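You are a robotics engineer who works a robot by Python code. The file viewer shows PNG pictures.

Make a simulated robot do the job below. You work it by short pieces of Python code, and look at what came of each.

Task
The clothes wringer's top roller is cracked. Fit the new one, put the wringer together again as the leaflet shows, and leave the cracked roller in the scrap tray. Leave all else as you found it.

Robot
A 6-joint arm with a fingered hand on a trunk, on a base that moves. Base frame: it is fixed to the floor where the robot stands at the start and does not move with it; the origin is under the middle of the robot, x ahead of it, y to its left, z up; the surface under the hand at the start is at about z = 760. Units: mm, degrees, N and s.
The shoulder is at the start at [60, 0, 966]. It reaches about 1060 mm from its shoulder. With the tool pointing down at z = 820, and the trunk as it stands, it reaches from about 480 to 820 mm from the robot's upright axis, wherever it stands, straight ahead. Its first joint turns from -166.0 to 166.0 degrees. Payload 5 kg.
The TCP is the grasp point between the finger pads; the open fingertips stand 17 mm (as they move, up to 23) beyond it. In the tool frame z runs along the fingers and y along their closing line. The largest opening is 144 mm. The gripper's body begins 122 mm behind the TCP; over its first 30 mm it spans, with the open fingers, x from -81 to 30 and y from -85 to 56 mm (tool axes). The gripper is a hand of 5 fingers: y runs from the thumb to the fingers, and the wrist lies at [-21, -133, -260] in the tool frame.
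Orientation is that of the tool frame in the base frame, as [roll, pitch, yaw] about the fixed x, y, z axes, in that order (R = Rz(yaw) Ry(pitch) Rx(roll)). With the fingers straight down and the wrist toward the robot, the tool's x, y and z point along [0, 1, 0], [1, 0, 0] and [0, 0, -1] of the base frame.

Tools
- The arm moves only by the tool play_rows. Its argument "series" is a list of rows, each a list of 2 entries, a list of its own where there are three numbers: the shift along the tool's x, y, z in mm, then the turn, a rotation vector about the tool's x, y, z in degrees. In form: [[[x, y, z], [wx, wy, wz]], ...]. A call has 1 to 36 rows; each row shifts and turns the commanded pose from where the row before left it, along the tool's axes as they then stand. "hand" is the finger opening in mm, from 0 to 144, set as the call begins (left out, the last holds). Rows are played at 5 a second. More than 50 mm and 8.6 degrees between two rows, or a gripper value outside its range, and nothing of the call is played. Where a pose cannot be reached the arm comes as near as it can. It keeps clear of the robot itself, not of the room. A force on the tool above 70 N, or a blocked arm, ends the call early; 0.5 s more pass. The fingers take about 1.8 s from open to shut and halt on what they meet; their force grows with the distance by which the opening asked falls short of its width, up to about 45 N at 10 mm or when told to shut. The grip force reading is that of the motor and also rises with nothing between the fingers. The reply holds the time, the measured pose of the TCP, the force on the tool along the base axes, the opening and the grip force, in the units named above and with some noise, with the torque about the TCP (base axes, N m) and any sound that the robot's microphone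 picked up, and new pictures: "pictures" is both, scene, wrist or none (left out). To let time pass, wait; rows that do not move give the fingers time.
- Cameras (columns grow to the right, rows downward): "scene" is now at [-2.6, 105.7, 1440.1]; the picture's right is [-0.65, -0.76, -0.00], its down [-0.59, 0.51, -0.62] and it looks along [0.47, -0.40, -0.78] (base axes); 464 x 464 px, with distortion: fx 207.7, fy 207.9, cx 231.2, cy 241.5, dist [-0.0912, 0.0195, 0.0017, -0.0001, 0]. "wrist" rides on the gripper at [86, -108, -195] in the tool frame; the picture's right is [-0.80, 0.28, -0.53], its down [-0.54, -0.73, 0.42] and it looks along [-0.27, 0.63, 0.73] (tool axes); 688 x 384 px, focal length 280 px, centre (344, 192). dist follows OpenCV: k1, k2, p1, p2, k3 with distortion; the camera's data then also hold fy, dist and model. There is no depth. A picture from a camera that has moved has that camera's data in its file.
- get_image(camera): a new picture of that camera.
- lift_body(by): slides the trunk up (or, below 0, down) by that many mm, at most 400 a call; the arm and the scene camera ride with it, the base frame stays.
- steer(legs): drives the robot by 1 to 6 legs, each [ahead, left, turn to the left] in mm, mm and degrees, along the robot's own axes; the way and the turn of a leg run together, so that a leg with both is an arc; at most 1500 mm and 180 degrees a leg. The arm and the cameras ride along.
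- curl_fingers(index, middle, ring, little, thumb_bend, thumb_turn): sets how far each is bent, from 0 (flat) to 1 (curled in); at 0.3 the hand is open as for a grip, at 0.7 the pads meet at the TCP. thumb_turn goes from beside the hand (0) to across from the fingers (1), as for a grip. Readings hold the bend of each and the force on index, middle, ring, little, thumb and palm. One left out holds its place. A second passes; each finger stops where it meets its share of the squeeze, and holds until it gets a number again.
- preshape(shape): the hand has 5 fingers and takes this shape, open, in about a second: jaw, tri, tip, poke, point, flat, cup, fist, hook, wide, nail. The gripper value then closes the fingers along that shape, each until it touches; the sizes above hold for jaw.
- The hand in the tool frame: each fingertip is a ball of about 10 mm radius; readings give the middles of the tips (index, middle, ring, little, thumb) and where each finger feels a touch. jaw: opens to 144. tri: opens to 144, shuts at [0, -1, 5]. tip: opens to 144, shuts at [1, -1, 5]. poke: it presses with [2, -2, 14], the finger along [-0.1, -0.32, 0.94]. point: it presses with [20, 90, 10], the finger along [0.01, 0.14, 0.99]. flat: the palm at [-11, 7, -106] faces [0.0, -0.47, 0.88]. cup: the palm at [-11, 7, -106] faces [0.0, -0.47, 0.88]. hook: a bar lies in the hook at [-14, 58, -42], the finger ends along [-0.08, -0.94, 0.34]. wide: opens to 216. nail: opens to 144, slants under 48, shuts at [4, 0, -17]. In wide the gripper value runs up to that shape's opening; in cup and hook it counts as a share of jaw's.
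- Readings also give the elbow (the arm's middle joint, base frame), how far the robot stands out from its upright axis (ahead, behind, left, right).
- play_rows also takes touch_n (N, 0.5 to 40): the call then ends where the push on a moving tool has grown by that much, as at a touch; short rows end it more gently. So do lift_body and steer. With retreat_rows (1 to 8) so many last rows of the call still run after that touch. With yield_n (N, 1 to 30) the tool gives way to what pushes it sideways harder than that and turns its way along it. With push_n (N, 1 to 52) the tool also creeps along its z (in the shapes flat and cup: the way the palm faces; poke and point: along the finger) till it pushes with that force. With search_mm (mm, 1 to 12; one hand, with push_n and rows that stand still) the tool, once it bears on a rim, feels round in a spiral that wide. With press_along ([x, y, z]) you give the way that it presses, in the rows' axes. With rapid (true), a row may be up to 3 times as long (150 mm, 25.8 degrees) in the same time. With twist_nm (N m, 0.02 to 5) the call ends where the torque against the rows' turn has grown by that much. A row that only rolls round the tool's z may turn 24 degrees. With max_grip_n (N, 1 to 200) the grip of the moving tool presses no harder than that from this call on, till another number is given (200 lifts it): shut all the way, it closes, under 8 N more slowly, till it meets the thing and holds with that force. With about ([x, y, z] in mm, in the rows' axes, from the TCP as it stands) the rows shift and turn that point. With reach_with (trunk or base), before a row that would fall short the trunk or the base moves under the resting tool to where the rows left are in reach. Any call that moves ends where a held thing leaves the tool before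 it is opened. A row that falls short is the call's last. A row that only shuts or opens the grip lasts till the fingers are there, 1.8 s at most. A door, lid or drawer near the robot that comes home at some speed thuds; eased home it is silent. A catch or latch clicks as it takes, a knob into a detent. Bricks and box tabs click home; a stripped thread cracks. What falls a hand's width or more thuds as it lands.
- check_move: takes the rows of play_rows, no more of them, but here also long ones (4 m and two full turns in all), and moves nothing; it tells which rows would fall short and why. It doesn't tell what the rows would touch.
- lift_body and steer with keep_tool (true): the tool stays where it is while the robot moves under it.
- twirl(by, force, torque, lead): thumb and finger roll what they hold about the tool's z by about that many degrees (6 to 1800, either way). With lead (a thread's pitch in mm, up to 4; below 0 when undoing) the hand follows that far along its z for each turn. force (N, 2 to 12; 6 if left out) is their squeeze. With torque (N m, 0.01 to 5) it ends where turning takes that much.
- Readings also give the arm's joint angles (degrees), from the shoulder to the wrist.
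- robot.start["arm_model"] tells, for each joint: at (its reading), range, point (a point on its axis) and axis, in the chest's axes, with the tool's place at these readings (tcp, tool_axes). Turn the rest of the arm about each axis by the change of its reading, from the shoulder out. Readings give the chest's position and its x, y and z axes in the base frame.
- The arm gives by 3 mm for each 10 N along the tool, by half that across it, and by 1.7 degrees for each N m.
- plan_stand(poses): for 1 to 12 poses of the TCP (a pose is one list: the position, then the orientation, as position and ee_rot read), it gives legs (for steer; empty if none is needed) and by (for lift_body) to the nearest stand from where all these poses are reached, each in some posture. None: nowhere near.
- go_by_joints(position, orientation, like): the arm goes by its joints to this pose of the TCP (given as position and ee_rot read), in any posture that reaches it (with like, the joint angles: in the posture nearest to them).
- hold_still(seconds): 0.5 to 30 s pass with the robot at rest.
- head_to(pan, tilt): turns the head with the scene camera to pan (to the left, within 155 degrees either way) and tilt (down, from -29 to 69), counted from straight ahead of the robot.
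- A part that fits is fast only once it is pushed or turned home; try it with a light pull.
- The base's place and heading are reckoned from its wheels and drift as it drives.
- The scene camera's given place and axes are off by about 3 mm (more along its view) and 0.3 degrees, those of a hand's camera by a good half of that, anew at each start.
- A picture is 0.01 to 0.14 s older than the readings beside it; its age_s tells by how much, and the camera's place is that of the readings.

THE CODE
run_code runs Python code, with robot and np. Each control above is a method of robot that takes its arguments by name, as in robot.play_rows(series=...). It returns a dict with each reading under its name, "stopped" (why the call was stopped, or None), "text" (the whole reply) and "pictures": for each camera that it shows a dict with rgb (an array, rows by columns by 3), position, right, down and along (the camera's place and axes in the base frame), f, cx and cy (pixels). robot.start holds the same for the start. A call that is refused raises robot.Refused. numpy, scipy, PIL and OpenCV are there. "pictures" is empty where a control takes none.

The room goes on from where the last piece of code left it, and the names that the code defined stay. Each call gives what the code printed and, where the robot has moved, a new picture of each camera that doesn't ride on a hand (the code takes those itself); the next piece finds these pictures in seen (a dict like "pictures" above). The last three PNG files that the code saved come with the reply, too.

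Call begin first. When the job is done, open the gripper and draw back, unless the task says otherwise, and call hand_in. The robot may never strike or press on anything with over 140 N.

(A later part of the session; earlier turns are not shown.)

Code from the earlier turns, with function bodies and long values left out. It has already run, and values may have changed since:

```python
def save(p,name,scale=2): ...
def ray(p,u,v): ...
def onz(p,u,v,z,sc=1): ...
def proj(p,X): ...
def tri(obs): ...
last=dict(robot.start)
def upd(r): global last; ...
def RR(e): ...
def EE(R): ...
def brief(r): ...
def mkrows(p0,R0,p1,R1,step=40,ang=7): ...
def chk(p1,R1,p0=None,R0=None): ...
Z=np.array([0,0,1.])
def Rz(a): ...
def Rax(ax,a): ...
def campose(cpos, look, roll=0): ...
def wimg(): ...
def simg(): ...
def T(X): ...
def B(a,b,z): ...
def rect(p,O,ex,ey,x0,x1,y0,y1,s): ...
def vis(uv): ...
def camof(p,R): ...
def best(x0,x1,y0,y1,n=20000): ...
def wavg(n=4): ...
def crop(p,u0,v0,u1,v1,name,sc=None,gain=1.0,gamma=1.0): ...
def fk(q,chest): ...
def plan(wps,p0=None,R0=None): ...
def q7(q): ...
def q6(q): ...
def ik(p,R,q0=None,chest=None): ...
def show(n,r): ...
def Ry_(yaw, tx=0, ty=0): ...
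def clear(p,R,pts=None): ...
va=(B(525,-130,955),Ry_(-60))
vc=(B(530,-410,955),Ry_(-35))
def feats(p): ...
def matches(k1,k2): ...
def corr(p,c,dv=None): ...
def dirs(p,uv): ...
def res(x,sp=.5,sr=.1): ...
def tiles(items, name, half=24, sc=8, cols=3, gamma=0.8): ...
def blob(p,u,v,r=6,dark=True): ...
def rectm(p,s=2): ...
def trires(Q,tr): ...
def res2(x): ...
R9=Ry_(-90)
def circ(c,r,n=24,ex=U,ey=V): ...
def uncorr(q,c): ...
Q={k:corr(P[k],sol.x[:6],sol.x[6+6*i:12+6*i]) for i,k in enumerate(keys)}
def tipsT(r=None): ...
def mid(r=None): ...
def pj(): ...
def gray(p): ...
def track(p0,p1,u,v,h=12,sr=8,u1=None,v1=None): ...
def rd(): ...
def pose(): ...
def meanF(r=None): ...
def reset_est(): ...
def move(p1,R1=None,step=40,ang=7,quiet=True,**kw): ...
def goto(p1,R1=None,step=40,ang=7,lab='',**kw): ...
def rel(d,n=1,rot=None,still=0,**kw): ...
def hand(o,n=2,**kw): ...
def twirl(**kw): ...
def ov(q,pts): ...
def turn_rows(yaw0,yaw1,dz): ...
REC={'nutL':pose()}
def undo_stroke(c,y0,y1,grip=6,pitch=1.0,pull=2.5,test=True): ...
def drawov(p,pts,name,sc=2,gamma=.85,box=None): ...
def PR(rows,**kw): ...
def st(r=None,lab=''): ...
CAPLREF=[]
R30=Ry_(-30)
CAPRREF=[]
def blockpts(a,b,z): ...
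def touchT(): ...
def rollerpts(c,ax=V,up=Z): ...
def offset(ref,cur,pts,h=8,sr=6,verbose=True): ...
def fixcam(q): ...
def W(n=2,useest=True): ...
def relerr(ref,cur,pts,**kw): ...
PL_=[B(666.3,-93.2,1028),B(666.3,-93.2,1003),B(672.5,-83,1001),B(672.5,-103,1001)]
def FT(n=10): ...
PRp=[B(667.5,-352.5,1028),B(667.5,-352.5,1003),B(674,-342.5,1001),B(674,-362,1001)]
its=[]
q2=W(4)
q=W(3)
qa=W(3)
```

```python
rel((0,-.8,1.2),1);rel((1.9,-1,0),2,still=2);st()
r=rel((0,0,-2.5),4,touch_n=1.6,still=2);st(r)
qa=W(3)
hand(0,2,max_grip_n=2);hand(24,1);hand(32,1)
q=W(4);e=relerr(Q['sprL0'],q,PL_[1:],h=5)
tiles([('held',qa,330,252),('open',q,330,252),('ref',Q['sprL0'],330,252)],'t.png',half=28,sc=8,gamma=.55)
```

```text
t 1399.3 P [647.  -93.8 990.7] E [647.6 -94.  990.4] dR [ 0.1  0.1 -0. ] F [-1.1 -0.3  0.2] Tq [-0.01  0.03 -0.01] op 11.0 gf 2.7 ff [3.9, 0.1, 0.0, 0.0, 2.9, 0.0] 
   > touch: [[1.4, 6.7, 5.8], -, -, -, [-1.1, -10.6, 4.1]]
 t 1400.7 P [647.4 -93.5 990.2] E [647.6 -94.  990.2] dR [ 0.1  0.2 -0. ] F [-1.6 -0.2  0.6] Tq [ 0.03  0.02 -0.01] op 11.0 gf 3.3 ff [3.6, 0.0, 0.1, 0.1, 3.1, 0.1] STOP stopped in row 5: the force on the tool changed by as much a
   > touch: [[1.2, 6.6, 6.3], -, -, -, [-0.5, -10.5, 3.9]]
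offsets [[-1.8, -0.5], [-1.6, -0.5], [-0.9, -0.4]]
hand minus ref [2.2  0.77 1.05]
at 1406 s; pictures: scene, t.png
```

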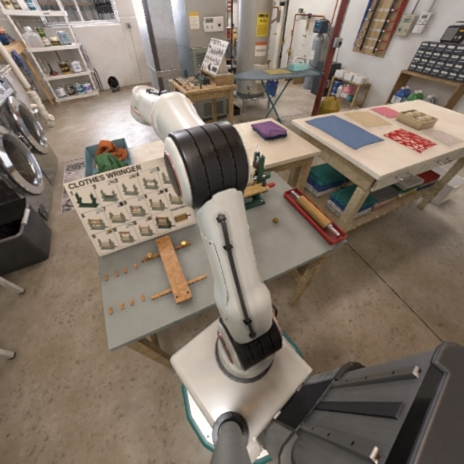

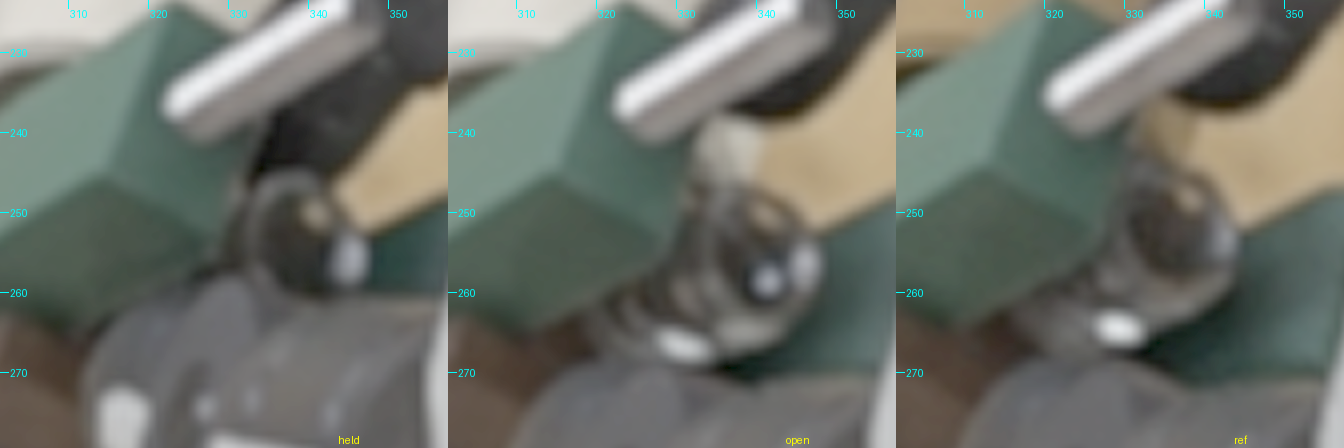

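```python
Q['sprL_now']=q
rel((0,0,26),5);Q['sprL_new']=W(4);rel((0,0,65),3);hand(36,1)
move(B(510,-30,1078),Ry_(-80));move(B(505,40,900),Ry_(-60))
pp,Rp=REC['capLpark']
move(pp+Z*70,R30);goto(pp+Z*25,R30,step=15)
q=W(3);c=T(pp)
pts=[B(c[0],c[1],782)]
s=offset(Q['capLp2'],q,pts,h=12)
goto(pp+s,R30,step=5,touch_n=3)
q2=W(3);e=relerr(Q['capLp1'],q2,pts,h=12)
tiles([('now',q2,332,252),('ref',Q['capLp1'],332,252),('spring now',Q['sprL_new'],322,255)],'t.png',half=28,sc=8,gamma=.55)
```

```text
t 1416.3 P [513.6  55.5 806.9] E [513.4  55.2 807. ] dR [ 0.1  0.1 60.2] F [ 0.7 -0.1  0.8] Tq [ 0.04 -0.01  0.02] op 34.1 gf 0.0 ff [0.1, 0.0, 0.0, 0.1, 0.1, 0.1] 
offsets [[-0.1, -1.0]]
 t 1419.3 P [512.9  54.9 781.5] E [513.1  54.2 781.9] dR [ 0.1  0.1 59.7] F [-0.   0.4 -0.3] Tq [-0.02  0.01 -0.03] op 34.1 gf 0.0 ff [0.0, 0.0, 0.0, 0.0, 0.0, 0.1] 
offsets [[0.8, -0.4]]
hand minus ref [-1.01 -0.39 -0.11]
at 1420 s; pictures: scene, t.png
```

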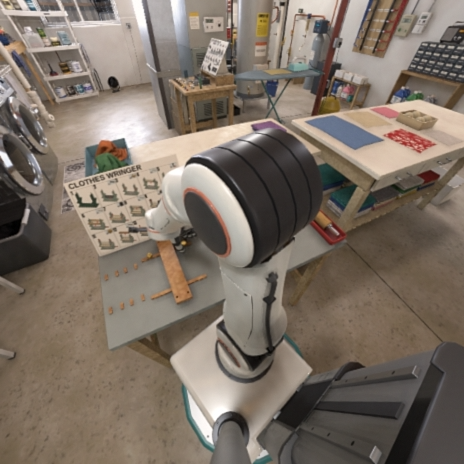

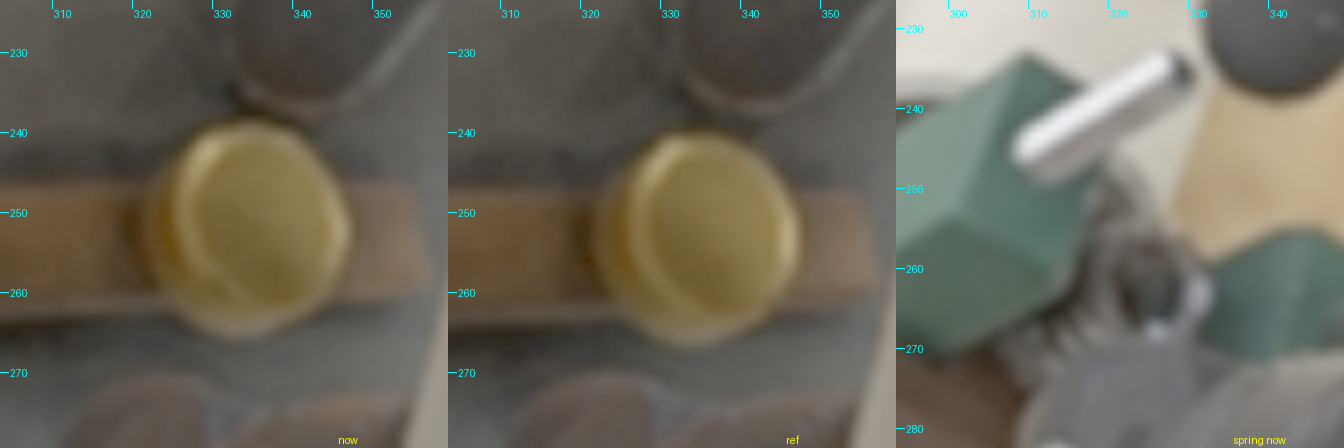

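```python
rel((1.5,.3,0),1,still=1)
hand(0,1,max_grip_n=5);hand(0,3);st();qa=W(2)
rel((0,0,25),4);st()
assert last['finger forces'][4]>1.5
move(B(505,40,900),Ry_(-60));move(B(510,-30,1085),R9);move(B(645.5,-92.7,1085),R9)
ref=CAPLREF[3];print(T(ref['tp']));goto(ref['tp']+Z*25,R9,step=12,touch_n=3);goto(ref['tp'],R9,step=6,touch_n=3)
q=W(4)
e=relerr(ref,q,PL_,h=5)
print('cap in hand',track(ref,q,334,249,9,5))
tiles([('picked',qa,325,252),('now',q,325,252),('ref',ref,325,252)],'t.png',half=28,sc=8,gamma=.6)
```

```text
t 1423.1 P [514.4  54.8 780.5] E [514.6  54.6 781.7] dR [ 0.1  0.1 59.7] F [-0.3 -0.1 -0. ] Tq [ 0.01  0.01 -0.02] op 14.3 gf 4.8 ff [5.3, 0.0, 0.1, 0.1, 5.4, 0.1] 
   > touch: [[-0.7, 8.5, 6.1], -, -, -, [-0.5, -12.3, 4.1]]
 t 1425.0 P [513.8  54.5 805.2] E [514.4  54.6 806.4] dR [ 0.1  0.1 59.7] F [ 0.2 -0.4 -0.1] Tq [ 0.03  0.02 -0.03] op 14.3 gf 4.8 ff [5.3, 0.0, 0.0, 0.1, 5.4, 0.0] 
   > touch: [[-1.0, 7.6, 5.8], -, -, -, [0.2, -12.3, 3.7]]
[ 646.11  -93.96 1015.79]
 t 1433.4 P [ 645.7  -93.1 1040.1] E [ 646.   -93.8 1040.6] dR [-0.3 -0.1 -0. ] F [ 0.2 -0.5 -0.4] Tq [ 0.   -0.01  0.02] op 12.5 gf 4.7 ff [4.7, 0.0, 0.0, 0.0, 4.9, 0.0] 
   > touch: [[-1.1, 9.2, 6.8], -, -, -, [0.3, -11.0, 5.7]]
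 t 1434.8 P [ 645.8  -94.  1016.2] E [ 646.1  -94.  1015.9] dR [ 0.2 -0.2  0. ] F [-0.3 -0.2 -0.9] Tq [ 0.    0.   -0.01] op 14.5 gf 4.9 ff [5.9, 0.0, 0.1, 0.0, 6.0, 0.0] 
   > touch: [[0.0, 9.2, 6.0], -, -, -, [0.5, -11.7, 3.7]]
offsets [[-0.6, -0.6], [-1.0, -0.5], [-0.9, -0.5], [-0.6, -0.5]]
hand minus ref [0.69 0.53 0.08]
cap in hand [0.36 0.31]
at 1436 s; pictures: scene, t.png
```

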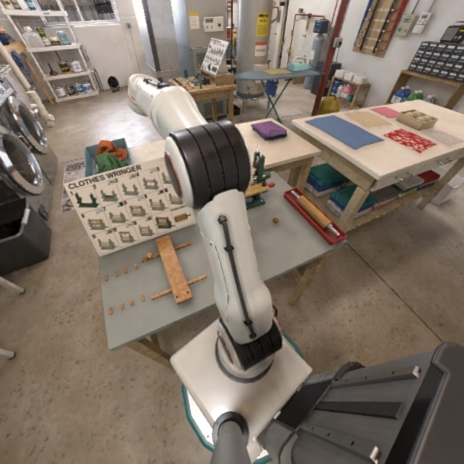

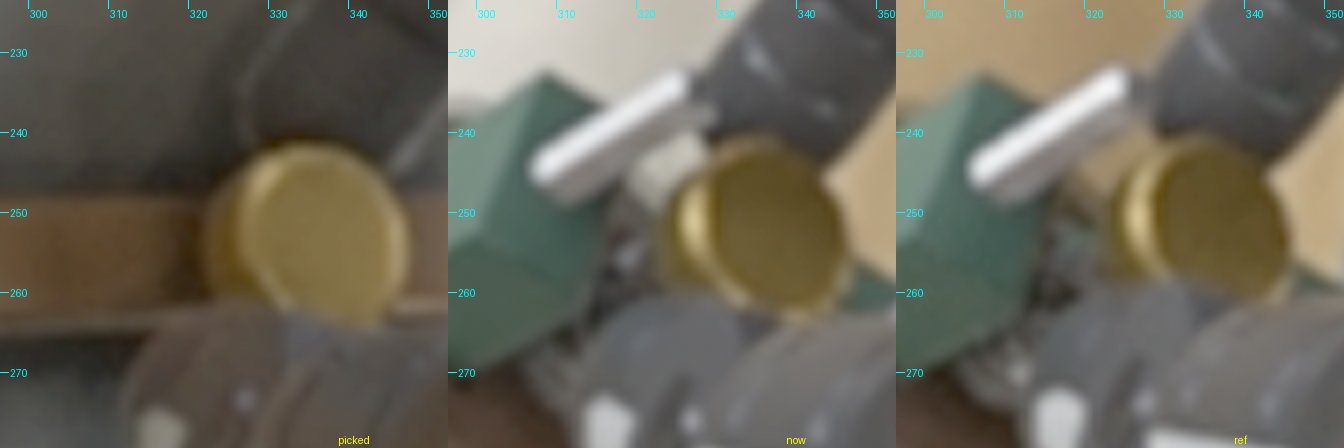

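```python
print(pose())
q=W(1)
from PIL import Image
Image.fromarray(q['rgb']).resize((1376,768),Image.LANCZOS).save('w.png')
print({k:(np.round(v[0],1) if isinstance(v,tuple) else v) for k,v in REC.items()})
```

```text
(array([ 599.72, -257.97, 1015.86]), array([[ 0.97, -0.26,  0.  ],
       [-0.26, -0.97,  0.  ],
       [ 0.  , -0.  , -1.  ]]))
{'nutL': array([ 434. , -199.1,  778.1]), 'nutR': array([ 360.1, -468.7,  778.9]), 'bar': array([ 566.7, -382.1, 1014.5]), 'barpark': array([449.4,   9.2, 780.2]), 'capL': array([ 599.5, -257.7,  999.5]), 'capLpark': array([510.1, -79.7, 782. ]), 'capR': array([ 533.9, -508.7,  999.8]), 'capRpark': array([548.2,  57.1, 783.8]), 'sprL': array([ 600.6, -258.5,  989.2]), 'sprLpark': array([ 410.2, -285.8,  783.1]), 'sprR': array([ 533.8, -509.1,  989.4]), 'sprRpark': array([ 385.7, -377.9,  781.6]), 'blkL': array([ 600. , -257.2,  969.7]), 'blkLpark': array([ 332.8, -265.6,  797.3]), 'roller': array([ 566.8, -382.5,  933.6]), 'blkR': array([ 534.4, -508.8,  967. ]), 'blkRpark': array([ 299. , -390.7,  794.6])}
at 1436 s; pictures: scene, w.png
```

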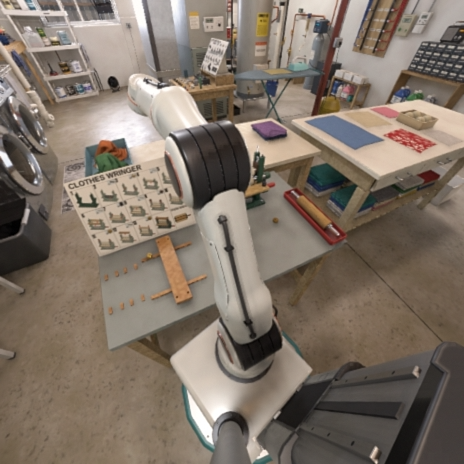

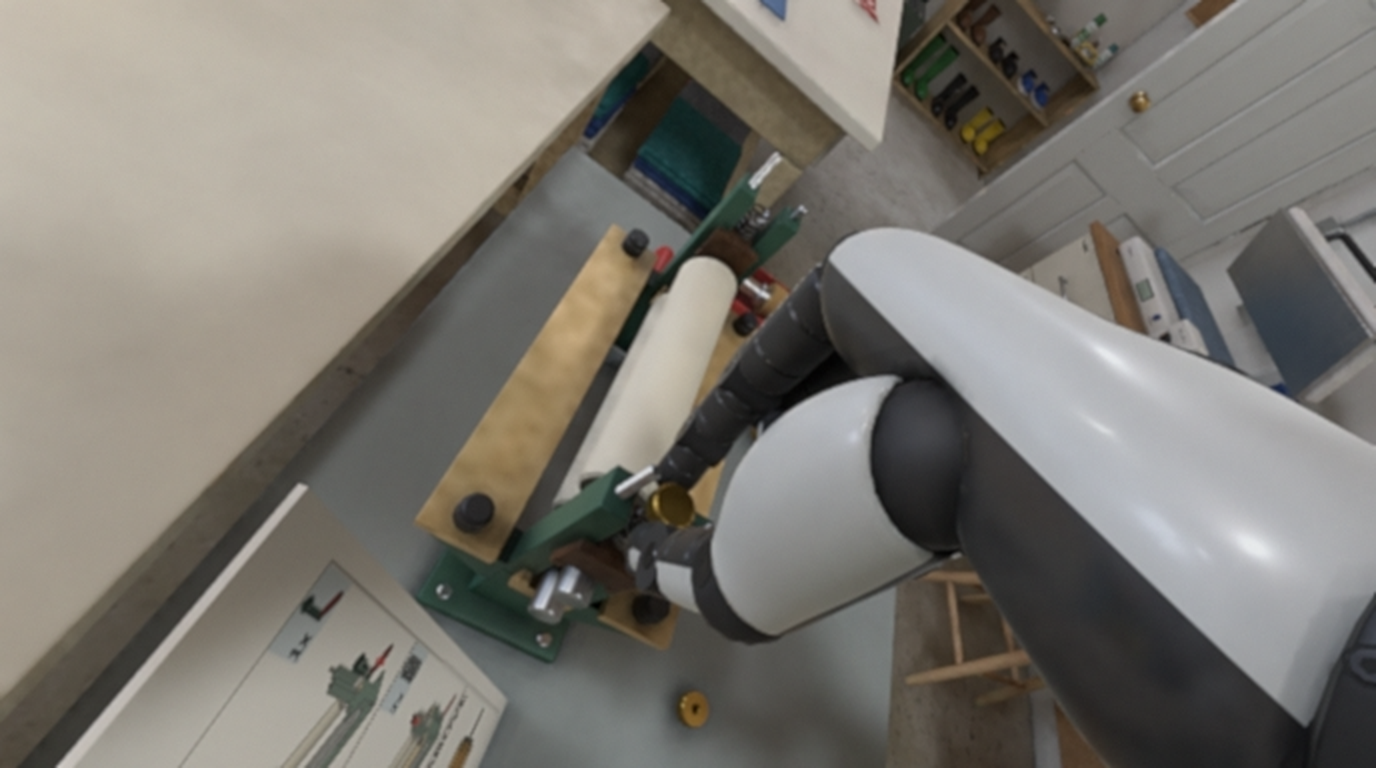

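```python
print(T(REC['capL']), T(pose()[0]))
r=rel((-1.0,0.3,0));st(r)
r=rel((0,0,-8),4,touch_n=1.8);st(r)
print(FT(4))
q=W(2)
print(T(CAPLREF[1]['tp']))
relerr(CAPLREF[1],q,PL_)
tiles([('ref',CAPLREF[1],325,255),('now',q,325,255)],'t.png',half=40,sc=8,cols=2,gamma=.65)
```

```text
Traceback (most recent call last):
  File "code118", line 1, in <module>
    print(T(REC['capL']), T(pose()[0]))
          ~^^^^^^^^^^^^^
  File "code8", line 3, in T
    def T(X): X=np.array(X,float); return np.stack([X@U,X@V,X@Z],-1)
                ~~~~~~~~^^^^^^^^^
ValueError: setting an array element with a sequence. The requested array has an inhomogeneous shape after 2 dimensions. The detected shape was (2, 3) + inhomogeneous part.
at 1436 s; pictures: none, as the robot has not moved
```

```python
print(T(REC['capL'][0]), T(pose()[0]))
r=rel((-1.0,0.3,0));st(r)
r=rel((0,0,-8),4,touch_n=1.8);st(r)
print(FT(4))
q=W(2)
print(T(CAPLREF[1]['tp']))
relerr(CAPLREF[1],q,PL_)
tiles([('ref',CAPLREF[1],325,255),('now',q,325,255)],'t.png',half=40,sc=8,cols=2,gamma=.65)
```

```text
[645.78 -93.8  999.52] [ 646.05  -93.96 1015.86]
 t 1436.9 P [ 644.6  -93.4 1014.9] E [ 645.   -93.6 1015.7] dR [ 0.1 -0.2  0. ] F [ 0.1 -0.6  0.2] Tq [-0.01 -0.04  0.02] op 14.5 gf 4.8 ff [6.0, 0.0, 0.1, 0.1, 6.1, 0.1] 
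   > touch: [[0.5, 9.0, 5.6], -, -, -, [0.2, -11.6, 4.0]]
 t 1438.1 P [ 645.5  -93.4 1007.1] E [ 645.1  -93.6 1007.6] dR [ 0.1 -0.2  0. ] F [ 0.1 -0.4 -0.7] Tq [ 0.04  0.03 -0.02] op 14.5 gf 5.0 ff [5.9, 0.1, 0.0, 0.1, 6.1, 0.1] 
   > touch: [[0.3, 8.4, 6.4], -, -, -, [-0.7, -11.8, 4.1]]
(array([ 0.11, -0.04, -0.37]), array([-1.47, 15.14, 10.  ]))
[ 645.84  -93.89 1007.39]
offsets [[0.4, -1.0], [0.3, -0.9], [0.2, -0.9], [0.0, -1.3]]
hand minus ref [-1.01  1.28  0.22]
at 1440 s; pictures: scene, t.png
```

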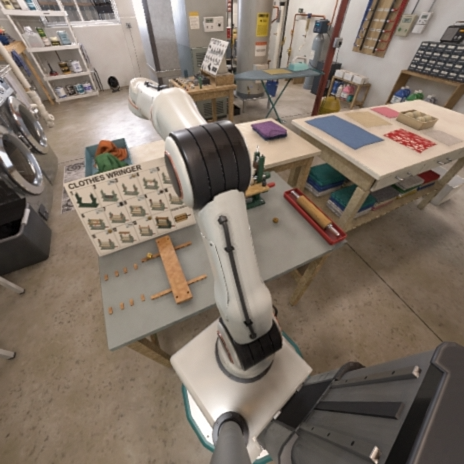

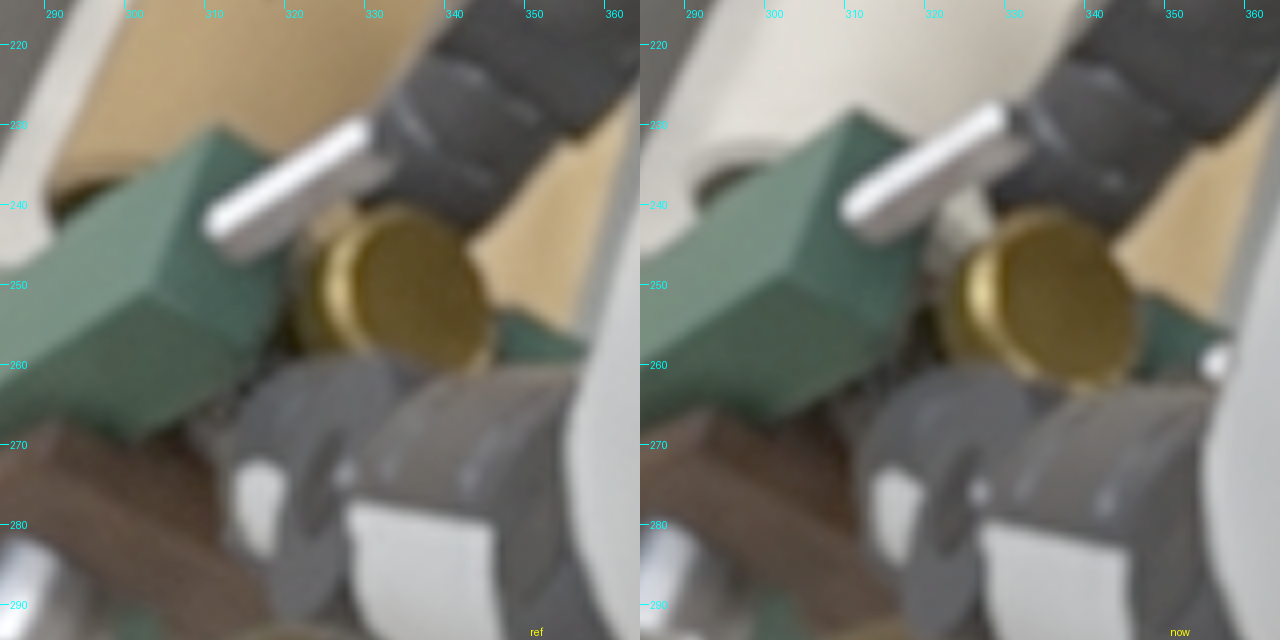

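```python
r=rel((0.4,-0.3,0))
for i in range(4):
    r=rel((0,0,-2),2,touch_n=1.6);st(r)
    F,Tq=FT(3);print(F.round(2),Tq.round(0))
    if r['stopped'] or F[2]>1.0: break
q=W(2)
tiles([('ref',Q['capL1'],325,255),('now',q,325,255)],'t.png',half=40,sc=8,cols=2,gamma=.65)
```

```text
t 1440.9 P [ 647.   -93.5 1007. ] E [ 645.7  -93.8 1005.7] dR [ 0.1 -0.2  0. ] F [ 0.1 -0.1 -0.3] Tq [-0.02 -0.04  0.  ] op 14.5 gf 4.8 ff [6.0, 0.0, 0.1, 0.1, 6.1, 0.1] 
   > touch: [[0.1, 8.9, 6.0], -, -, -, [-0.3, -12.0, 3.8]]
[ 0.36 -0.   -0.24] [-3. -1.  0.]
 t 1442.6 P [ 646.2  -94.1 1003.8] E [ 645.7  -93.8 1003.7] dR [ 0.1 -0.2  0. ] F [ 0.7 -0.  -0.3] Tq [-0.01 -0.03  0.01] op 14.5 gf 5.1 ff [5.9, 0.1, 0.0, 0.1, 6.1, 0.1] 
   > touch: [[-0.8, 9.0, 6.0], -, -, -, [0.3, -11.9, 3.1]]
[-0.14 -0.03 -0.09] [ 9. -8.  0.]
 t 1444.3 P [ 645.3  -93.3 1001.9] E [ 645.7  -93.7 1001.8] dR [ 0.1 -0.2  0. ] F [ 1.  -0.6 -0.9] Tq [ 0.04 -0.02  0.01] op 14.5 gf 5.5 ff [5.9, 0.0, 0.0, 0.0, 6.1, 0.0] 
   > touch: [[0.6, 8.5, 5.3], -, -, -, [0.6, -11.8, 4.3]]
[-0.04 -0.06 -0.32] [ 12. -21.  13.]
 t 1445.9 P [645.2 -94.5 999.9] E [645.6 -93.8 999.8] dR [ 0.1 -0.2  0. ] F [0.2 0.6 0.3] Tq [-0.02  0.04 -0.01] op 14.5 gf 5.6 ff [5.9, 0.0, 0.1, 0.0, 6.1, 0.0] 
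   > touch: [[0.0, 9.7, 4.7], -, -, -, [-0.1, -12.2, 3.4]]
[ 0.01 -0.12 -0.01] [-20.  -2.  -7.]
at 1448 s; pictures: scene, t.png
```

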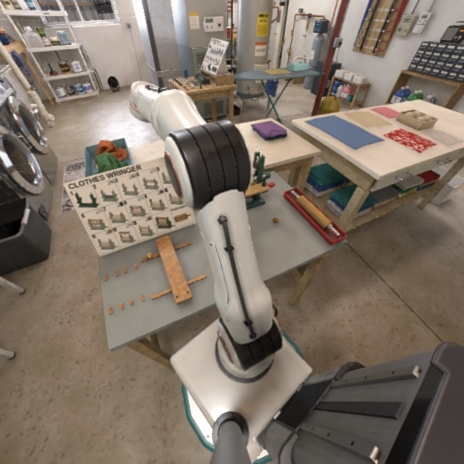

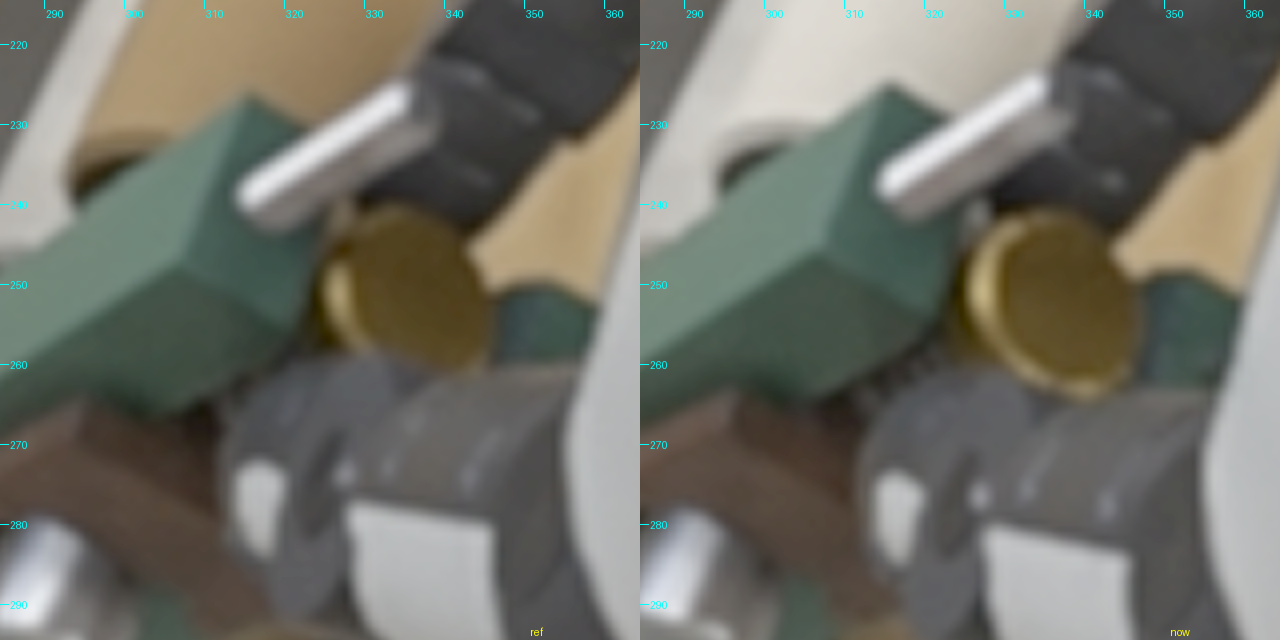

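```python
r=rel((0,0,-1.0),1,touch_n=1.6);st(r)
F,Tq=FT(3);print(F.round(2),Tq.round(0))
hand(0,2,max_grip_n=2);q1=W(1)
r=hand(26,1);r=hand(36,1);st(r)
q=W(2)
tiles([('ref',Q['capL0'],325,255),('2N',q1,325,255),('now',q,325,255)],'t.png',half=36,sc=7,cols=3,gamma=.65)
```

```text
t 1448.3 P [645.9 -94.7 998.3] E [645.6 -93.9 998.7] dR [ 0.1 -0.2  0. ] F [ 0.4 -0.1  0.5] Tq [-0.01  0.02  0.03] op 14.8 gf 4.8 ff [5.4, 0.0, 0.0, 0.0, 5.6, 0.0] 
   > touch: [[-0.6, 8.7, 6.2], -, -, -, [-0.1, -11.7, 4.1]]
[ 0.03 -0.16 -0.44] [ 2.  4. -3.]
 t 1452.6 P [645.9 -94.6 998.6] E [645.6 -93.9 998.7] dR [ 0.1 -0.2  0. ] F [ 0.1 -0.2  0.1] Tq [-0.03 -0.02  0.  ] op 32.2 gf 0.1 ff [0.0, 0.0, 0.0, 0.1, 0.0, 0.0]
at 1453 s; pictures: scene, t.png
```

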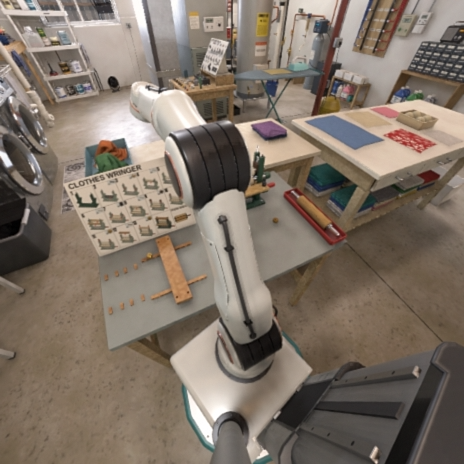

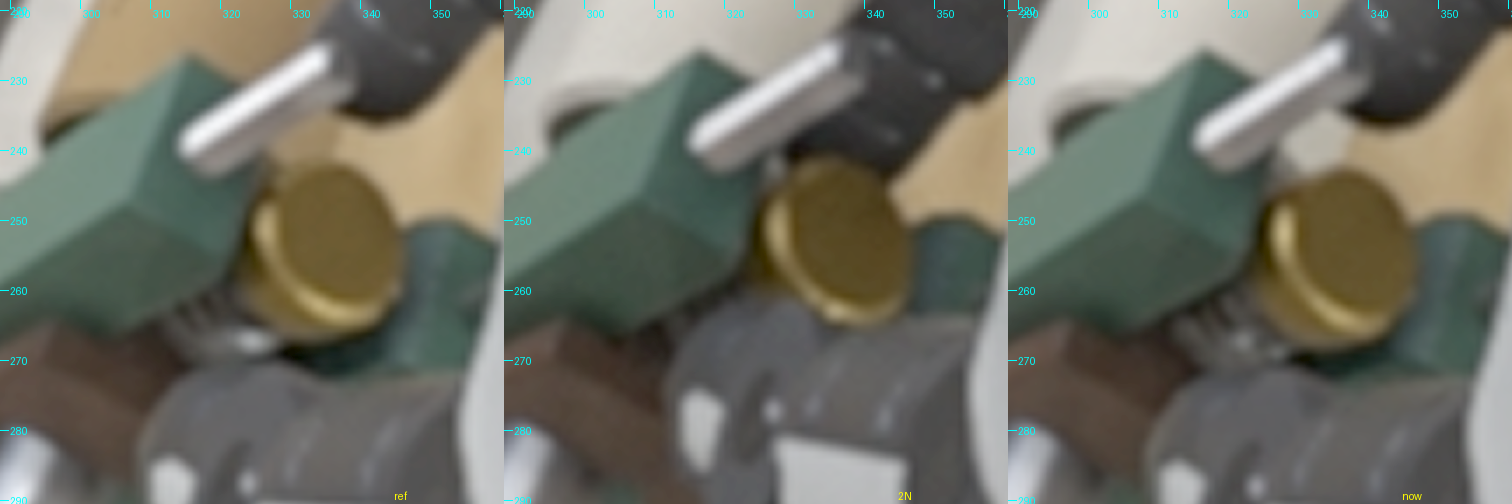

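```python
r=rel((0,0,20),3,touch_n=3);st(r)
r=goto(B(645,-94,1080),R9)
r=move(B(525,-100,1078),Ry_(-70));r=goto(*va)
Q['a9']=W(2)
def crop2(qs,name,box,sc=4,gamma=.7):
    ims=[Image.fromarray((255*(q['rgb']/255.)**gamma).astype(np.uint8)).crop(box).resize(((box[2]-box[0])*sc,(box[3]-box[1])*sc),Image.BICUBIC) for q in qs]
    out=Image.new('RGB',(ims[0].width*len(ims),ims[0].height))
    for i,im in enumerate(ims): out.paste(im,(i*im.width,0))
    out.save(name)
u,v=np.ravel(proj(Q['a9'],B(646,-93,990)))[:2]
print(u,v)
tiles([('a4',Q['a4'],u,v),('now',Q['a9'],u,v)],'t.png',half=50,sc=7,cols=2,gamma=.65)
```

```text
t 1454.4 P [ 646.3  -93.4 1018.2] E [ 645.7  -93.9 1018.7] dR [ 0.2 -0.3  0. ] F [ 0.5 -0.1 -0.5] Tq [-0.01  0.01  0.  ] op 32.2 gf 0.1 ff [0.0, 0.1, 0.0, 0.1, 0.1, 0.1] 
 t 1455.2 P [ 645.4  -94.7 1079.8] E [ 645.1  -94.1 1080. ] dR [ 0.1 -0.2  0. ] F [ 0.5 -0.4 -0.1] Tq [-0.05 -0.    0.01] op 32.7 gf 0.1 ff [0.0, 0.0, 0.0, 0.0, 0.0, 0.1] 
 t 1459.8 P [ 525.4 -129.5  954.3] E [ 525.1 -129.9  954.8] dR [-0.  -0.  30.1] F [-0.7  0.   0.1] Tq [ 0.02 -0.01 -0.02] op 32.7 gf 0.1 ff [0.0, 0.0, 0.1, 0.0, 0.0, 0.0] 
232.5673126038522 116.29661330666032
at 1460 s; pictures: scene, t.png
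```

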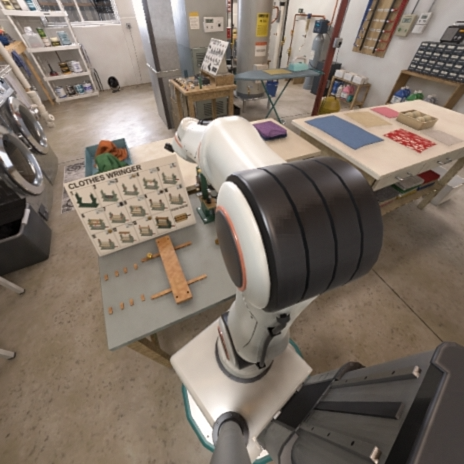

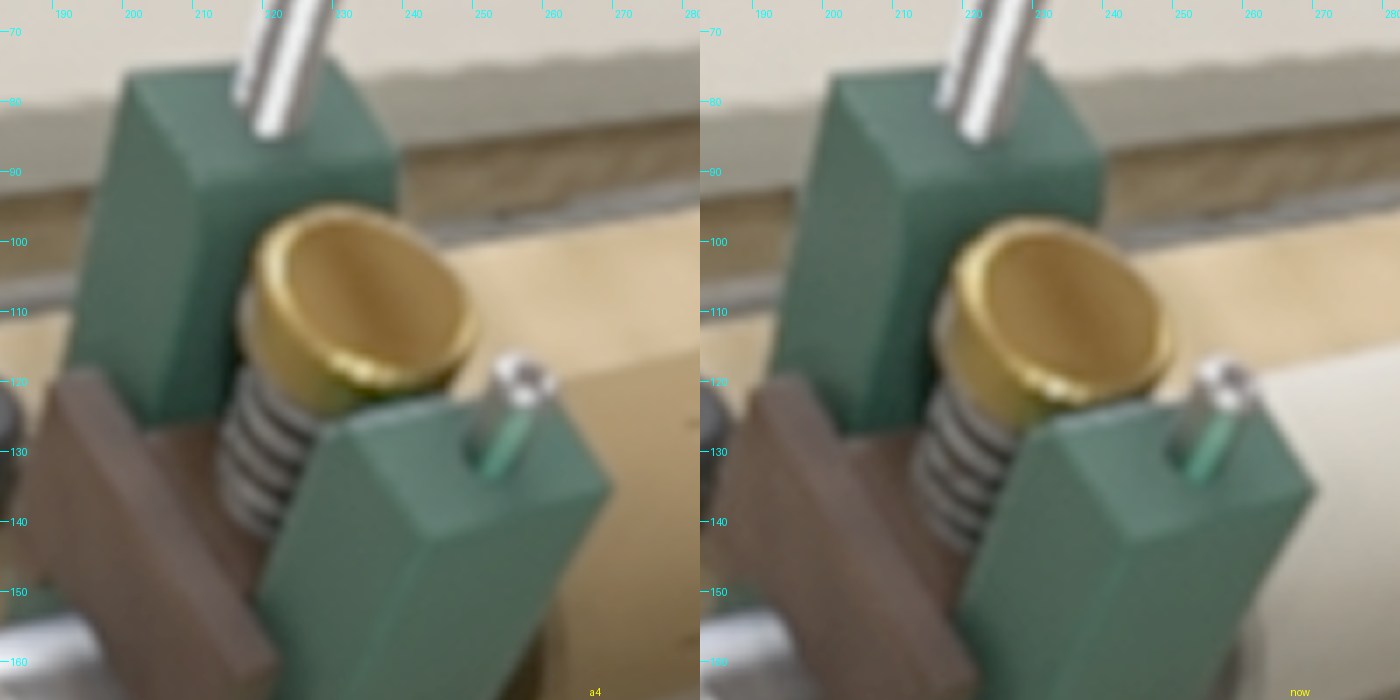

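```python
print(T(REC['capRpark'][0]), T(Q['capRp2']['tp']), T(Q['capRp1']['tp']))
r=move(B(500,60,950),Ry_(-70));st(r)
r=goto(B(513,192,860),R30)
r=goto(Q['capRp2']['tp'],R30,touch_n=3)
q=W(3)
tiles([('ref',Q['capRp2'],325,255),('now',q,325,255)],'t.png',half=50,sc=7,cols=2,gamma=.65)
```

```text
[514.72 197.03 783.8 ] [514.82 197.28 808.98] [514.72 197.03 783.8 ]
 t 1461.9 P [499.4  61.2 950.6] E [499.7  60.6 950.3] dR [-0.4 -0.4 20.1] F [-0.2  0.5  0.5] Tq [-0.05  0.02  0.01] op 32.7 gf 0.0 ff [0.0, 0.0, 0.0, 0.0, 0.0, 0.1] 
 t 1465.1 P [512.4 191.3 859.1] E [512.8 191.8 859.7] dR [-0.1  0.1 60. ] F [0.2 0.4 0. ] Tq [-0.02 -0.01 -0.02] op 32.7 gf 0.1 ff [0.0, 0.0, 0.0, 0.1, 0.0, 0.0] 
 t 1468.1 P [514.8 198.1 809.3] E [514.8 197.4 809. ] dR [-0.1  0.1 60. ] F [-0.6 -0.1  0.4] Tq [ 0.01  0.02 -0.02] op 32.7 gf 0.0 ff [0.0, 0.0, 0.0, 0.0, 0.0, 0.0]
at 1469 s; pictures: scene, t.png
```

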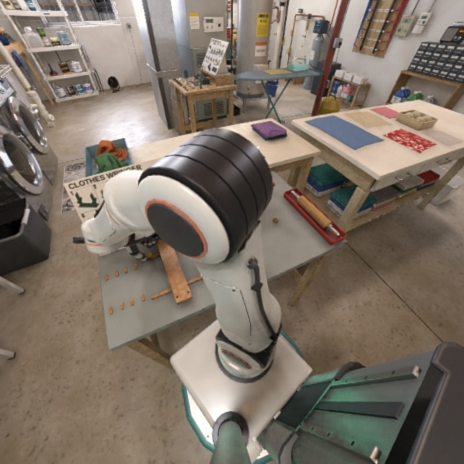

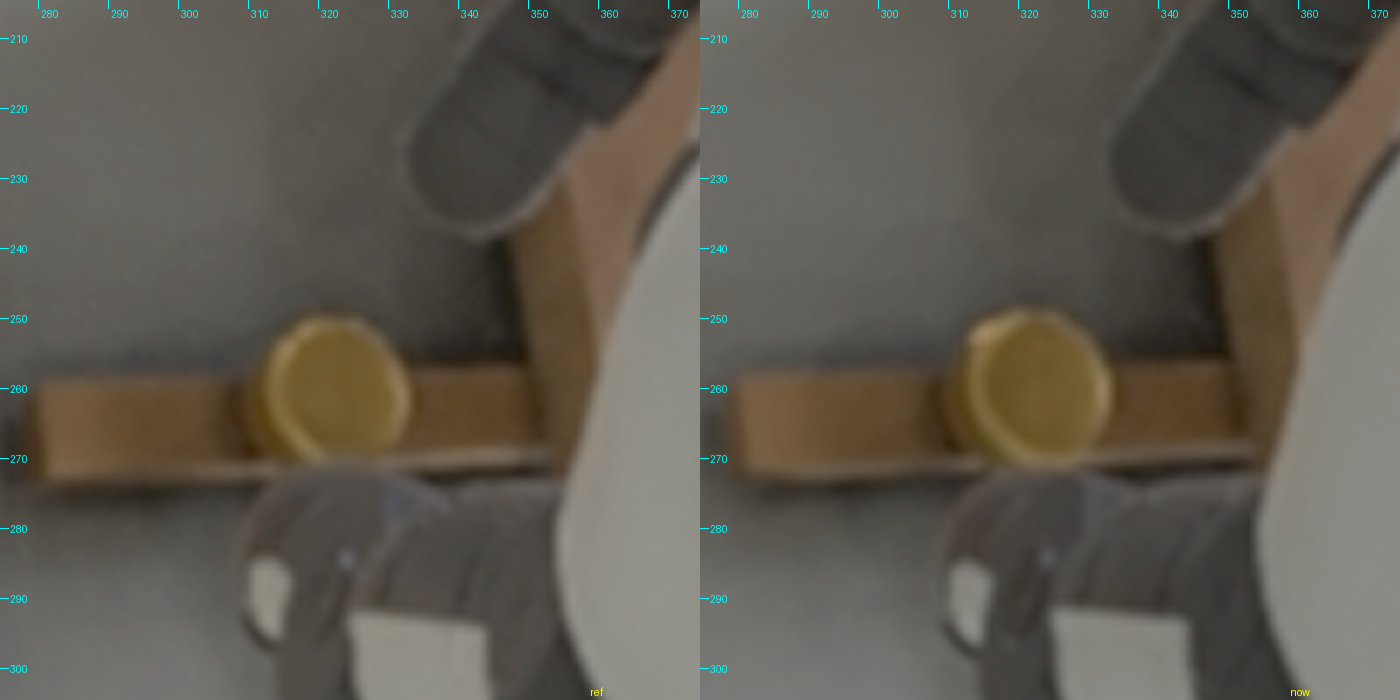

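```python
p=T(REC['capRpark'][0])
r=goto(B(p[0],p[1],p[2]),R30,step=5,touch_n=2.5)
q0=W(2)
r=hand(0,1,max_grip_n=5);r=hand(0,3);st(r)
q1=W(2)
r=rel((0,0,24),4);st(r)
q2=W(2)
tiles([('ref open',Q['capRp1'],330,255),('open',q0,330,255),('held',q1,330,255),('lifted',q2,330,255),('CAPRREF3',CAPRREF[3],330,255),('CAPRREF4',CAPRREF[4],330,255)],'t.png',half=30,sc=8,cols=3,gamma=.65)
```

```text
t 1470.7 P [516.  197.2 785.1] E [515.  197.1 784. ] dR [-0.1  0.1 60. ] F [0.3 0.1 0.8] Tq [ 0.01  0.02 -0.03] op 32.7 gf 0.0 ff [0.0, 0.0, 0.1, 0.0, 0.0, 0.1] 
 t 1473.6 P [516.  197.  784.7] E [515.  197.1 784. ] dR [-0.1  0.1 60. ] F [ 0.2 -0.2 -0.1] Tq [0.   0.   0.03] op 16.3 gf 5.6 ff [5.0, 0.0, 0.1, 0.0, 4.9, 0.1] 
   > touch: [[-0.5, 9.3, 6.4], -, -, -, [-2.2, -11.3, 4.0]]
 t 1475.3 P [514.6 197.3 808.9] E [514.9 197.1 808.2] dR [ 0.  0. 60.] F [ 0.3 -0.5 -0.3] Tq [-0.01  0.02 -0.01] op 16.3 gf 4.9 ff [5.0, 0.0, 0.0, 0.0, 4.9, 0.0] 
   > touch: [[-0.4, 9.1, 5.8], -, -, -, [-2.2, -11.4, 4.2]]
at 1476 s; pictures: scene, t.png
```

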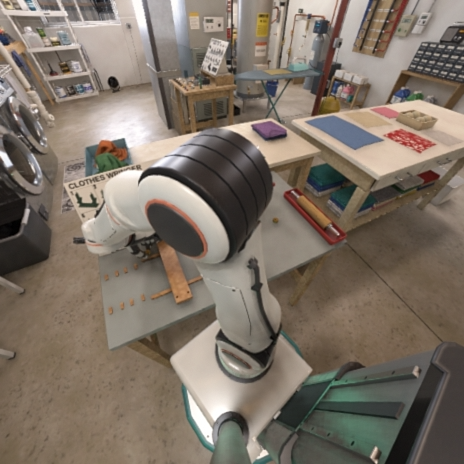

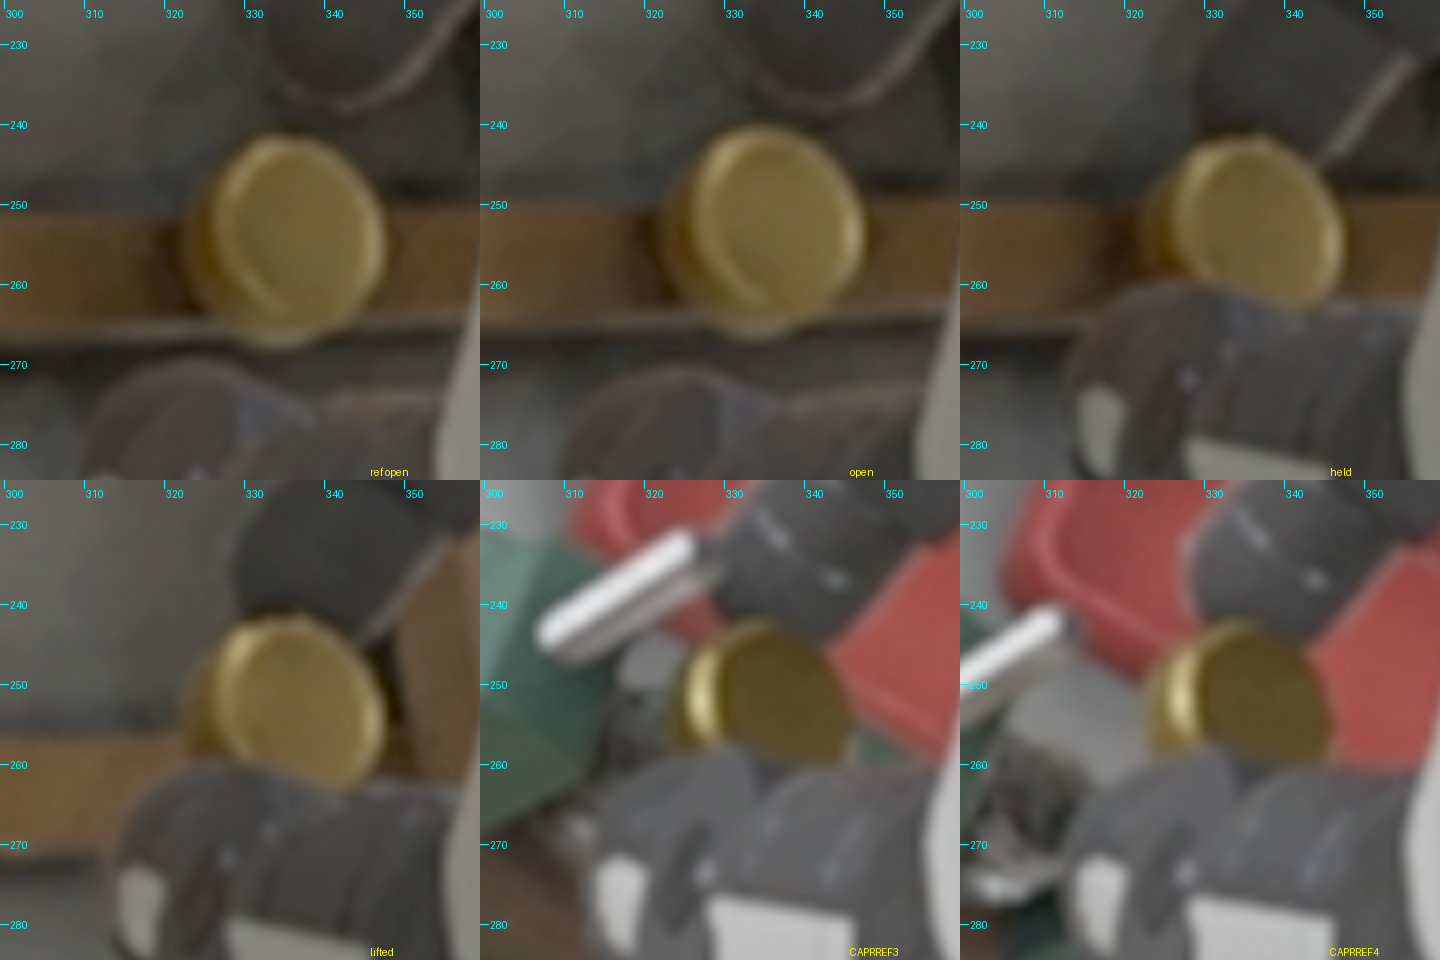

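```python
r=move(B(513,192,860),R30)
r=move(B(500,60,960),Ry_(-70));st(r)
r=move(B(520,-100,1080),Ry_(-80));st(r)
r=move(B(647,-353,1080),R9);st(r)
p=T(CAPRREF[3]['tp']);print(p)
r=goto(B(p[0],p[1],1045),R9)
r=goto(B(*p),R9,step=6,touch_n=2.5)
q=W(3)
e=relerr(CAPRREF[3],q,PRp)
tiles([('ref',CAPRREF[3],325,255),('now',q,325,255)],'t.png',half=40,sc=8,cols=2,gamma=.65)
```

```text
t 1478.6 P [500.7  58.5 961.8] E [500.4  59.1 961.1] dR [ 0.1 -0.2 20.2] F [-0.1  0.5 -0.9] Tq [ 0.    0.02 -0.01] op 16.3 gf 4.9 ff [5.0, 0.1, 0.0, 0.0, 4.9, 0.0] 
   > touch: [[-1.6, 9.7, 5.5], -, -, -, [-2.0, -11.1, 4.3]]
 t 1480.6 P [ 519.5  -97.4 1079. ] E [ 519.7  -98.4 1079.4] dR [-0.   0.1 10. ] F [-1.6 -0.9  0.5] Tq [0.02 0.03 0.03] op 16.3 gf 5.0 ff [5.0, 0.1, 0.1, 0.0, 4.9, 0.0] 
   > touch: [[-1.4, 9.9, 6.5], -, -, -, [-1.7, -10.9, 4.2]]
 t 1482.8 P [ 643.9 -354.7 1080.6] E [ 644.8 -354.2 1080.4] dR [-0.3  0.1 -0.2] F [ 0.6 -0.3 -0.4] Tq [ 0.01 -0.02  0.02] op 16.3 gf 5.3 ff [4.9, 0.0, 0.0, 0.1, 4.9, 0.0] 
   > touch: [[-0.8, 9.8, 5.5], -, -, -, [-1.7, -11.0, 4.6]]
[ 647.5  -353.1  1015.94]
 t 1484.4 P [ 647.6 -352.1 1043.2] E [ 647.5 -352.9 1044.6] dR [0.3 0.1 0.3] F [0.4 0.1 0.7] Tq [ 0.    0.   -0.01] op 16.3 gf 5.3 ff [4.9, 0.1, 0.0, 0.1, 4.9, 0.0] 
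   > touch: [[-1.5, 9.9, 6.8], -, -, -, [-2.9, -11.0, 3.9]]
 t 1486.4 P [ 648.4 -354.  1016.2] E [ 647.7 -353.3 1016. ] dR [0.3 0.  0.3] F [ 0.8 -0.1 -0.6] Tq [ 0.01 -0.02  0.01] op 12.7 gf 4.4 ff [4.6, 0.0, 0.0, 0.0, 4.6, 0.0] 
   > touch: [[-1.4, 9.8, 6.2], -, -, -, [-0.8, -9.5, 4.8]]
offsets [[-1.0, 0.2], [-0.0, 1.3], [-0.2, 0.9], [-0.9, 0.2]]
hand minus ref [ 0.72 -0.71  0.05]
at 1487 s; pictures: scene, t.png
```

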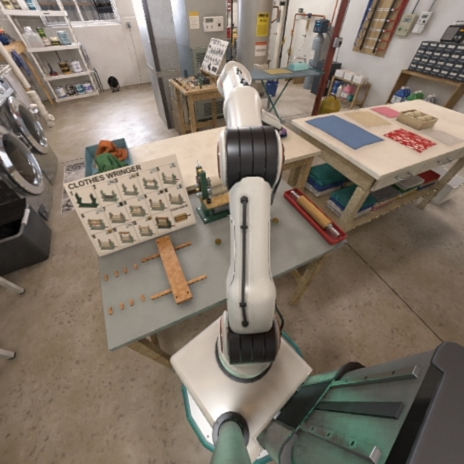

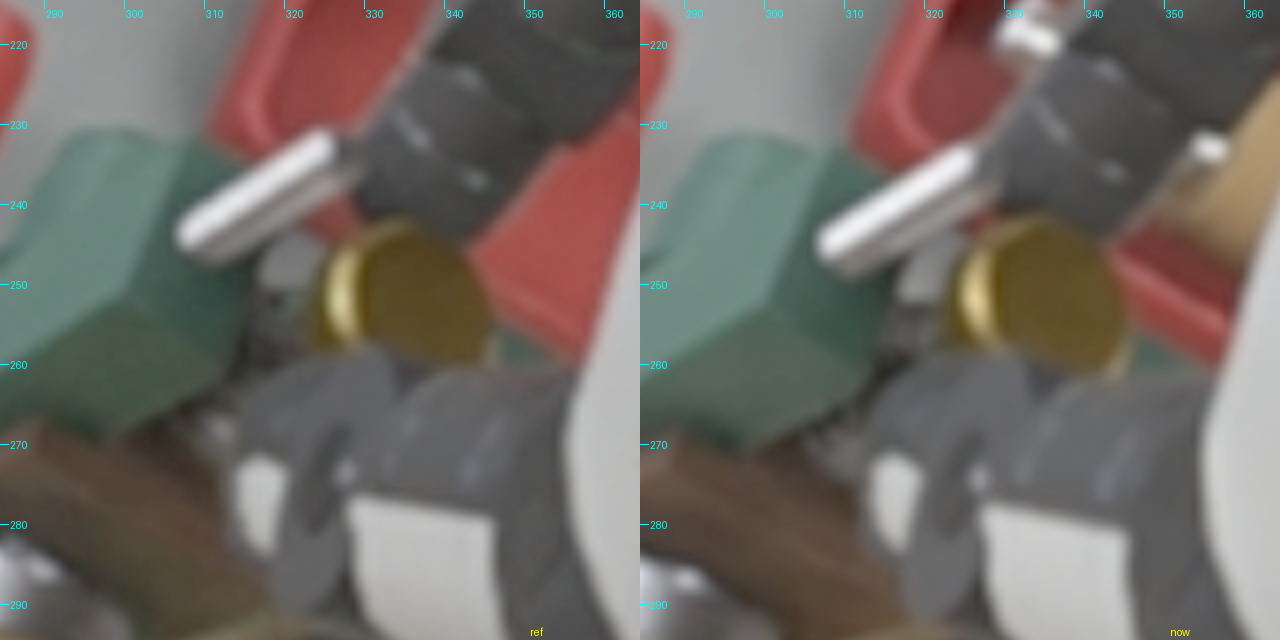

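```python
r=rel((-1.1,0.7,0))
r=rel((0,0,-8),4,touch_n=1.8);st(r)
q=W(2)
e=relerr(CAPRREF[1],q,PRp)
tiles([('ref',CAPRREF[1],325,255),('now',q,325,255)],'t.png',half=40,sc=8,cols=2,gamma=.65)
```

```text
t 1489.2 P [ 647.7 -351.6 1007.8] E [ 646.8 -352.4 1007.9] dR [0.3 0.1 0.3] F [-0.5  0.1 -0.7] Tq [-0.02 -0.01  0.01] op 13.5 gf 4.8 ff [4.7, 0.1, 0.1, 0.1, 4.6, 0.0] 
   > touch: [[-1.4, 10.0, 5.9], -, -, -, [-0.5, -8.8, 5.3]]
offsets [[-0.9, -0.5], [-0.8, -0.5], [-0.7, -0.6], [-0.7, -0.5]]
hand minus ref [ 0.03  1.31 -0.01]
at 1490 s; pictures: scene, t.png
```

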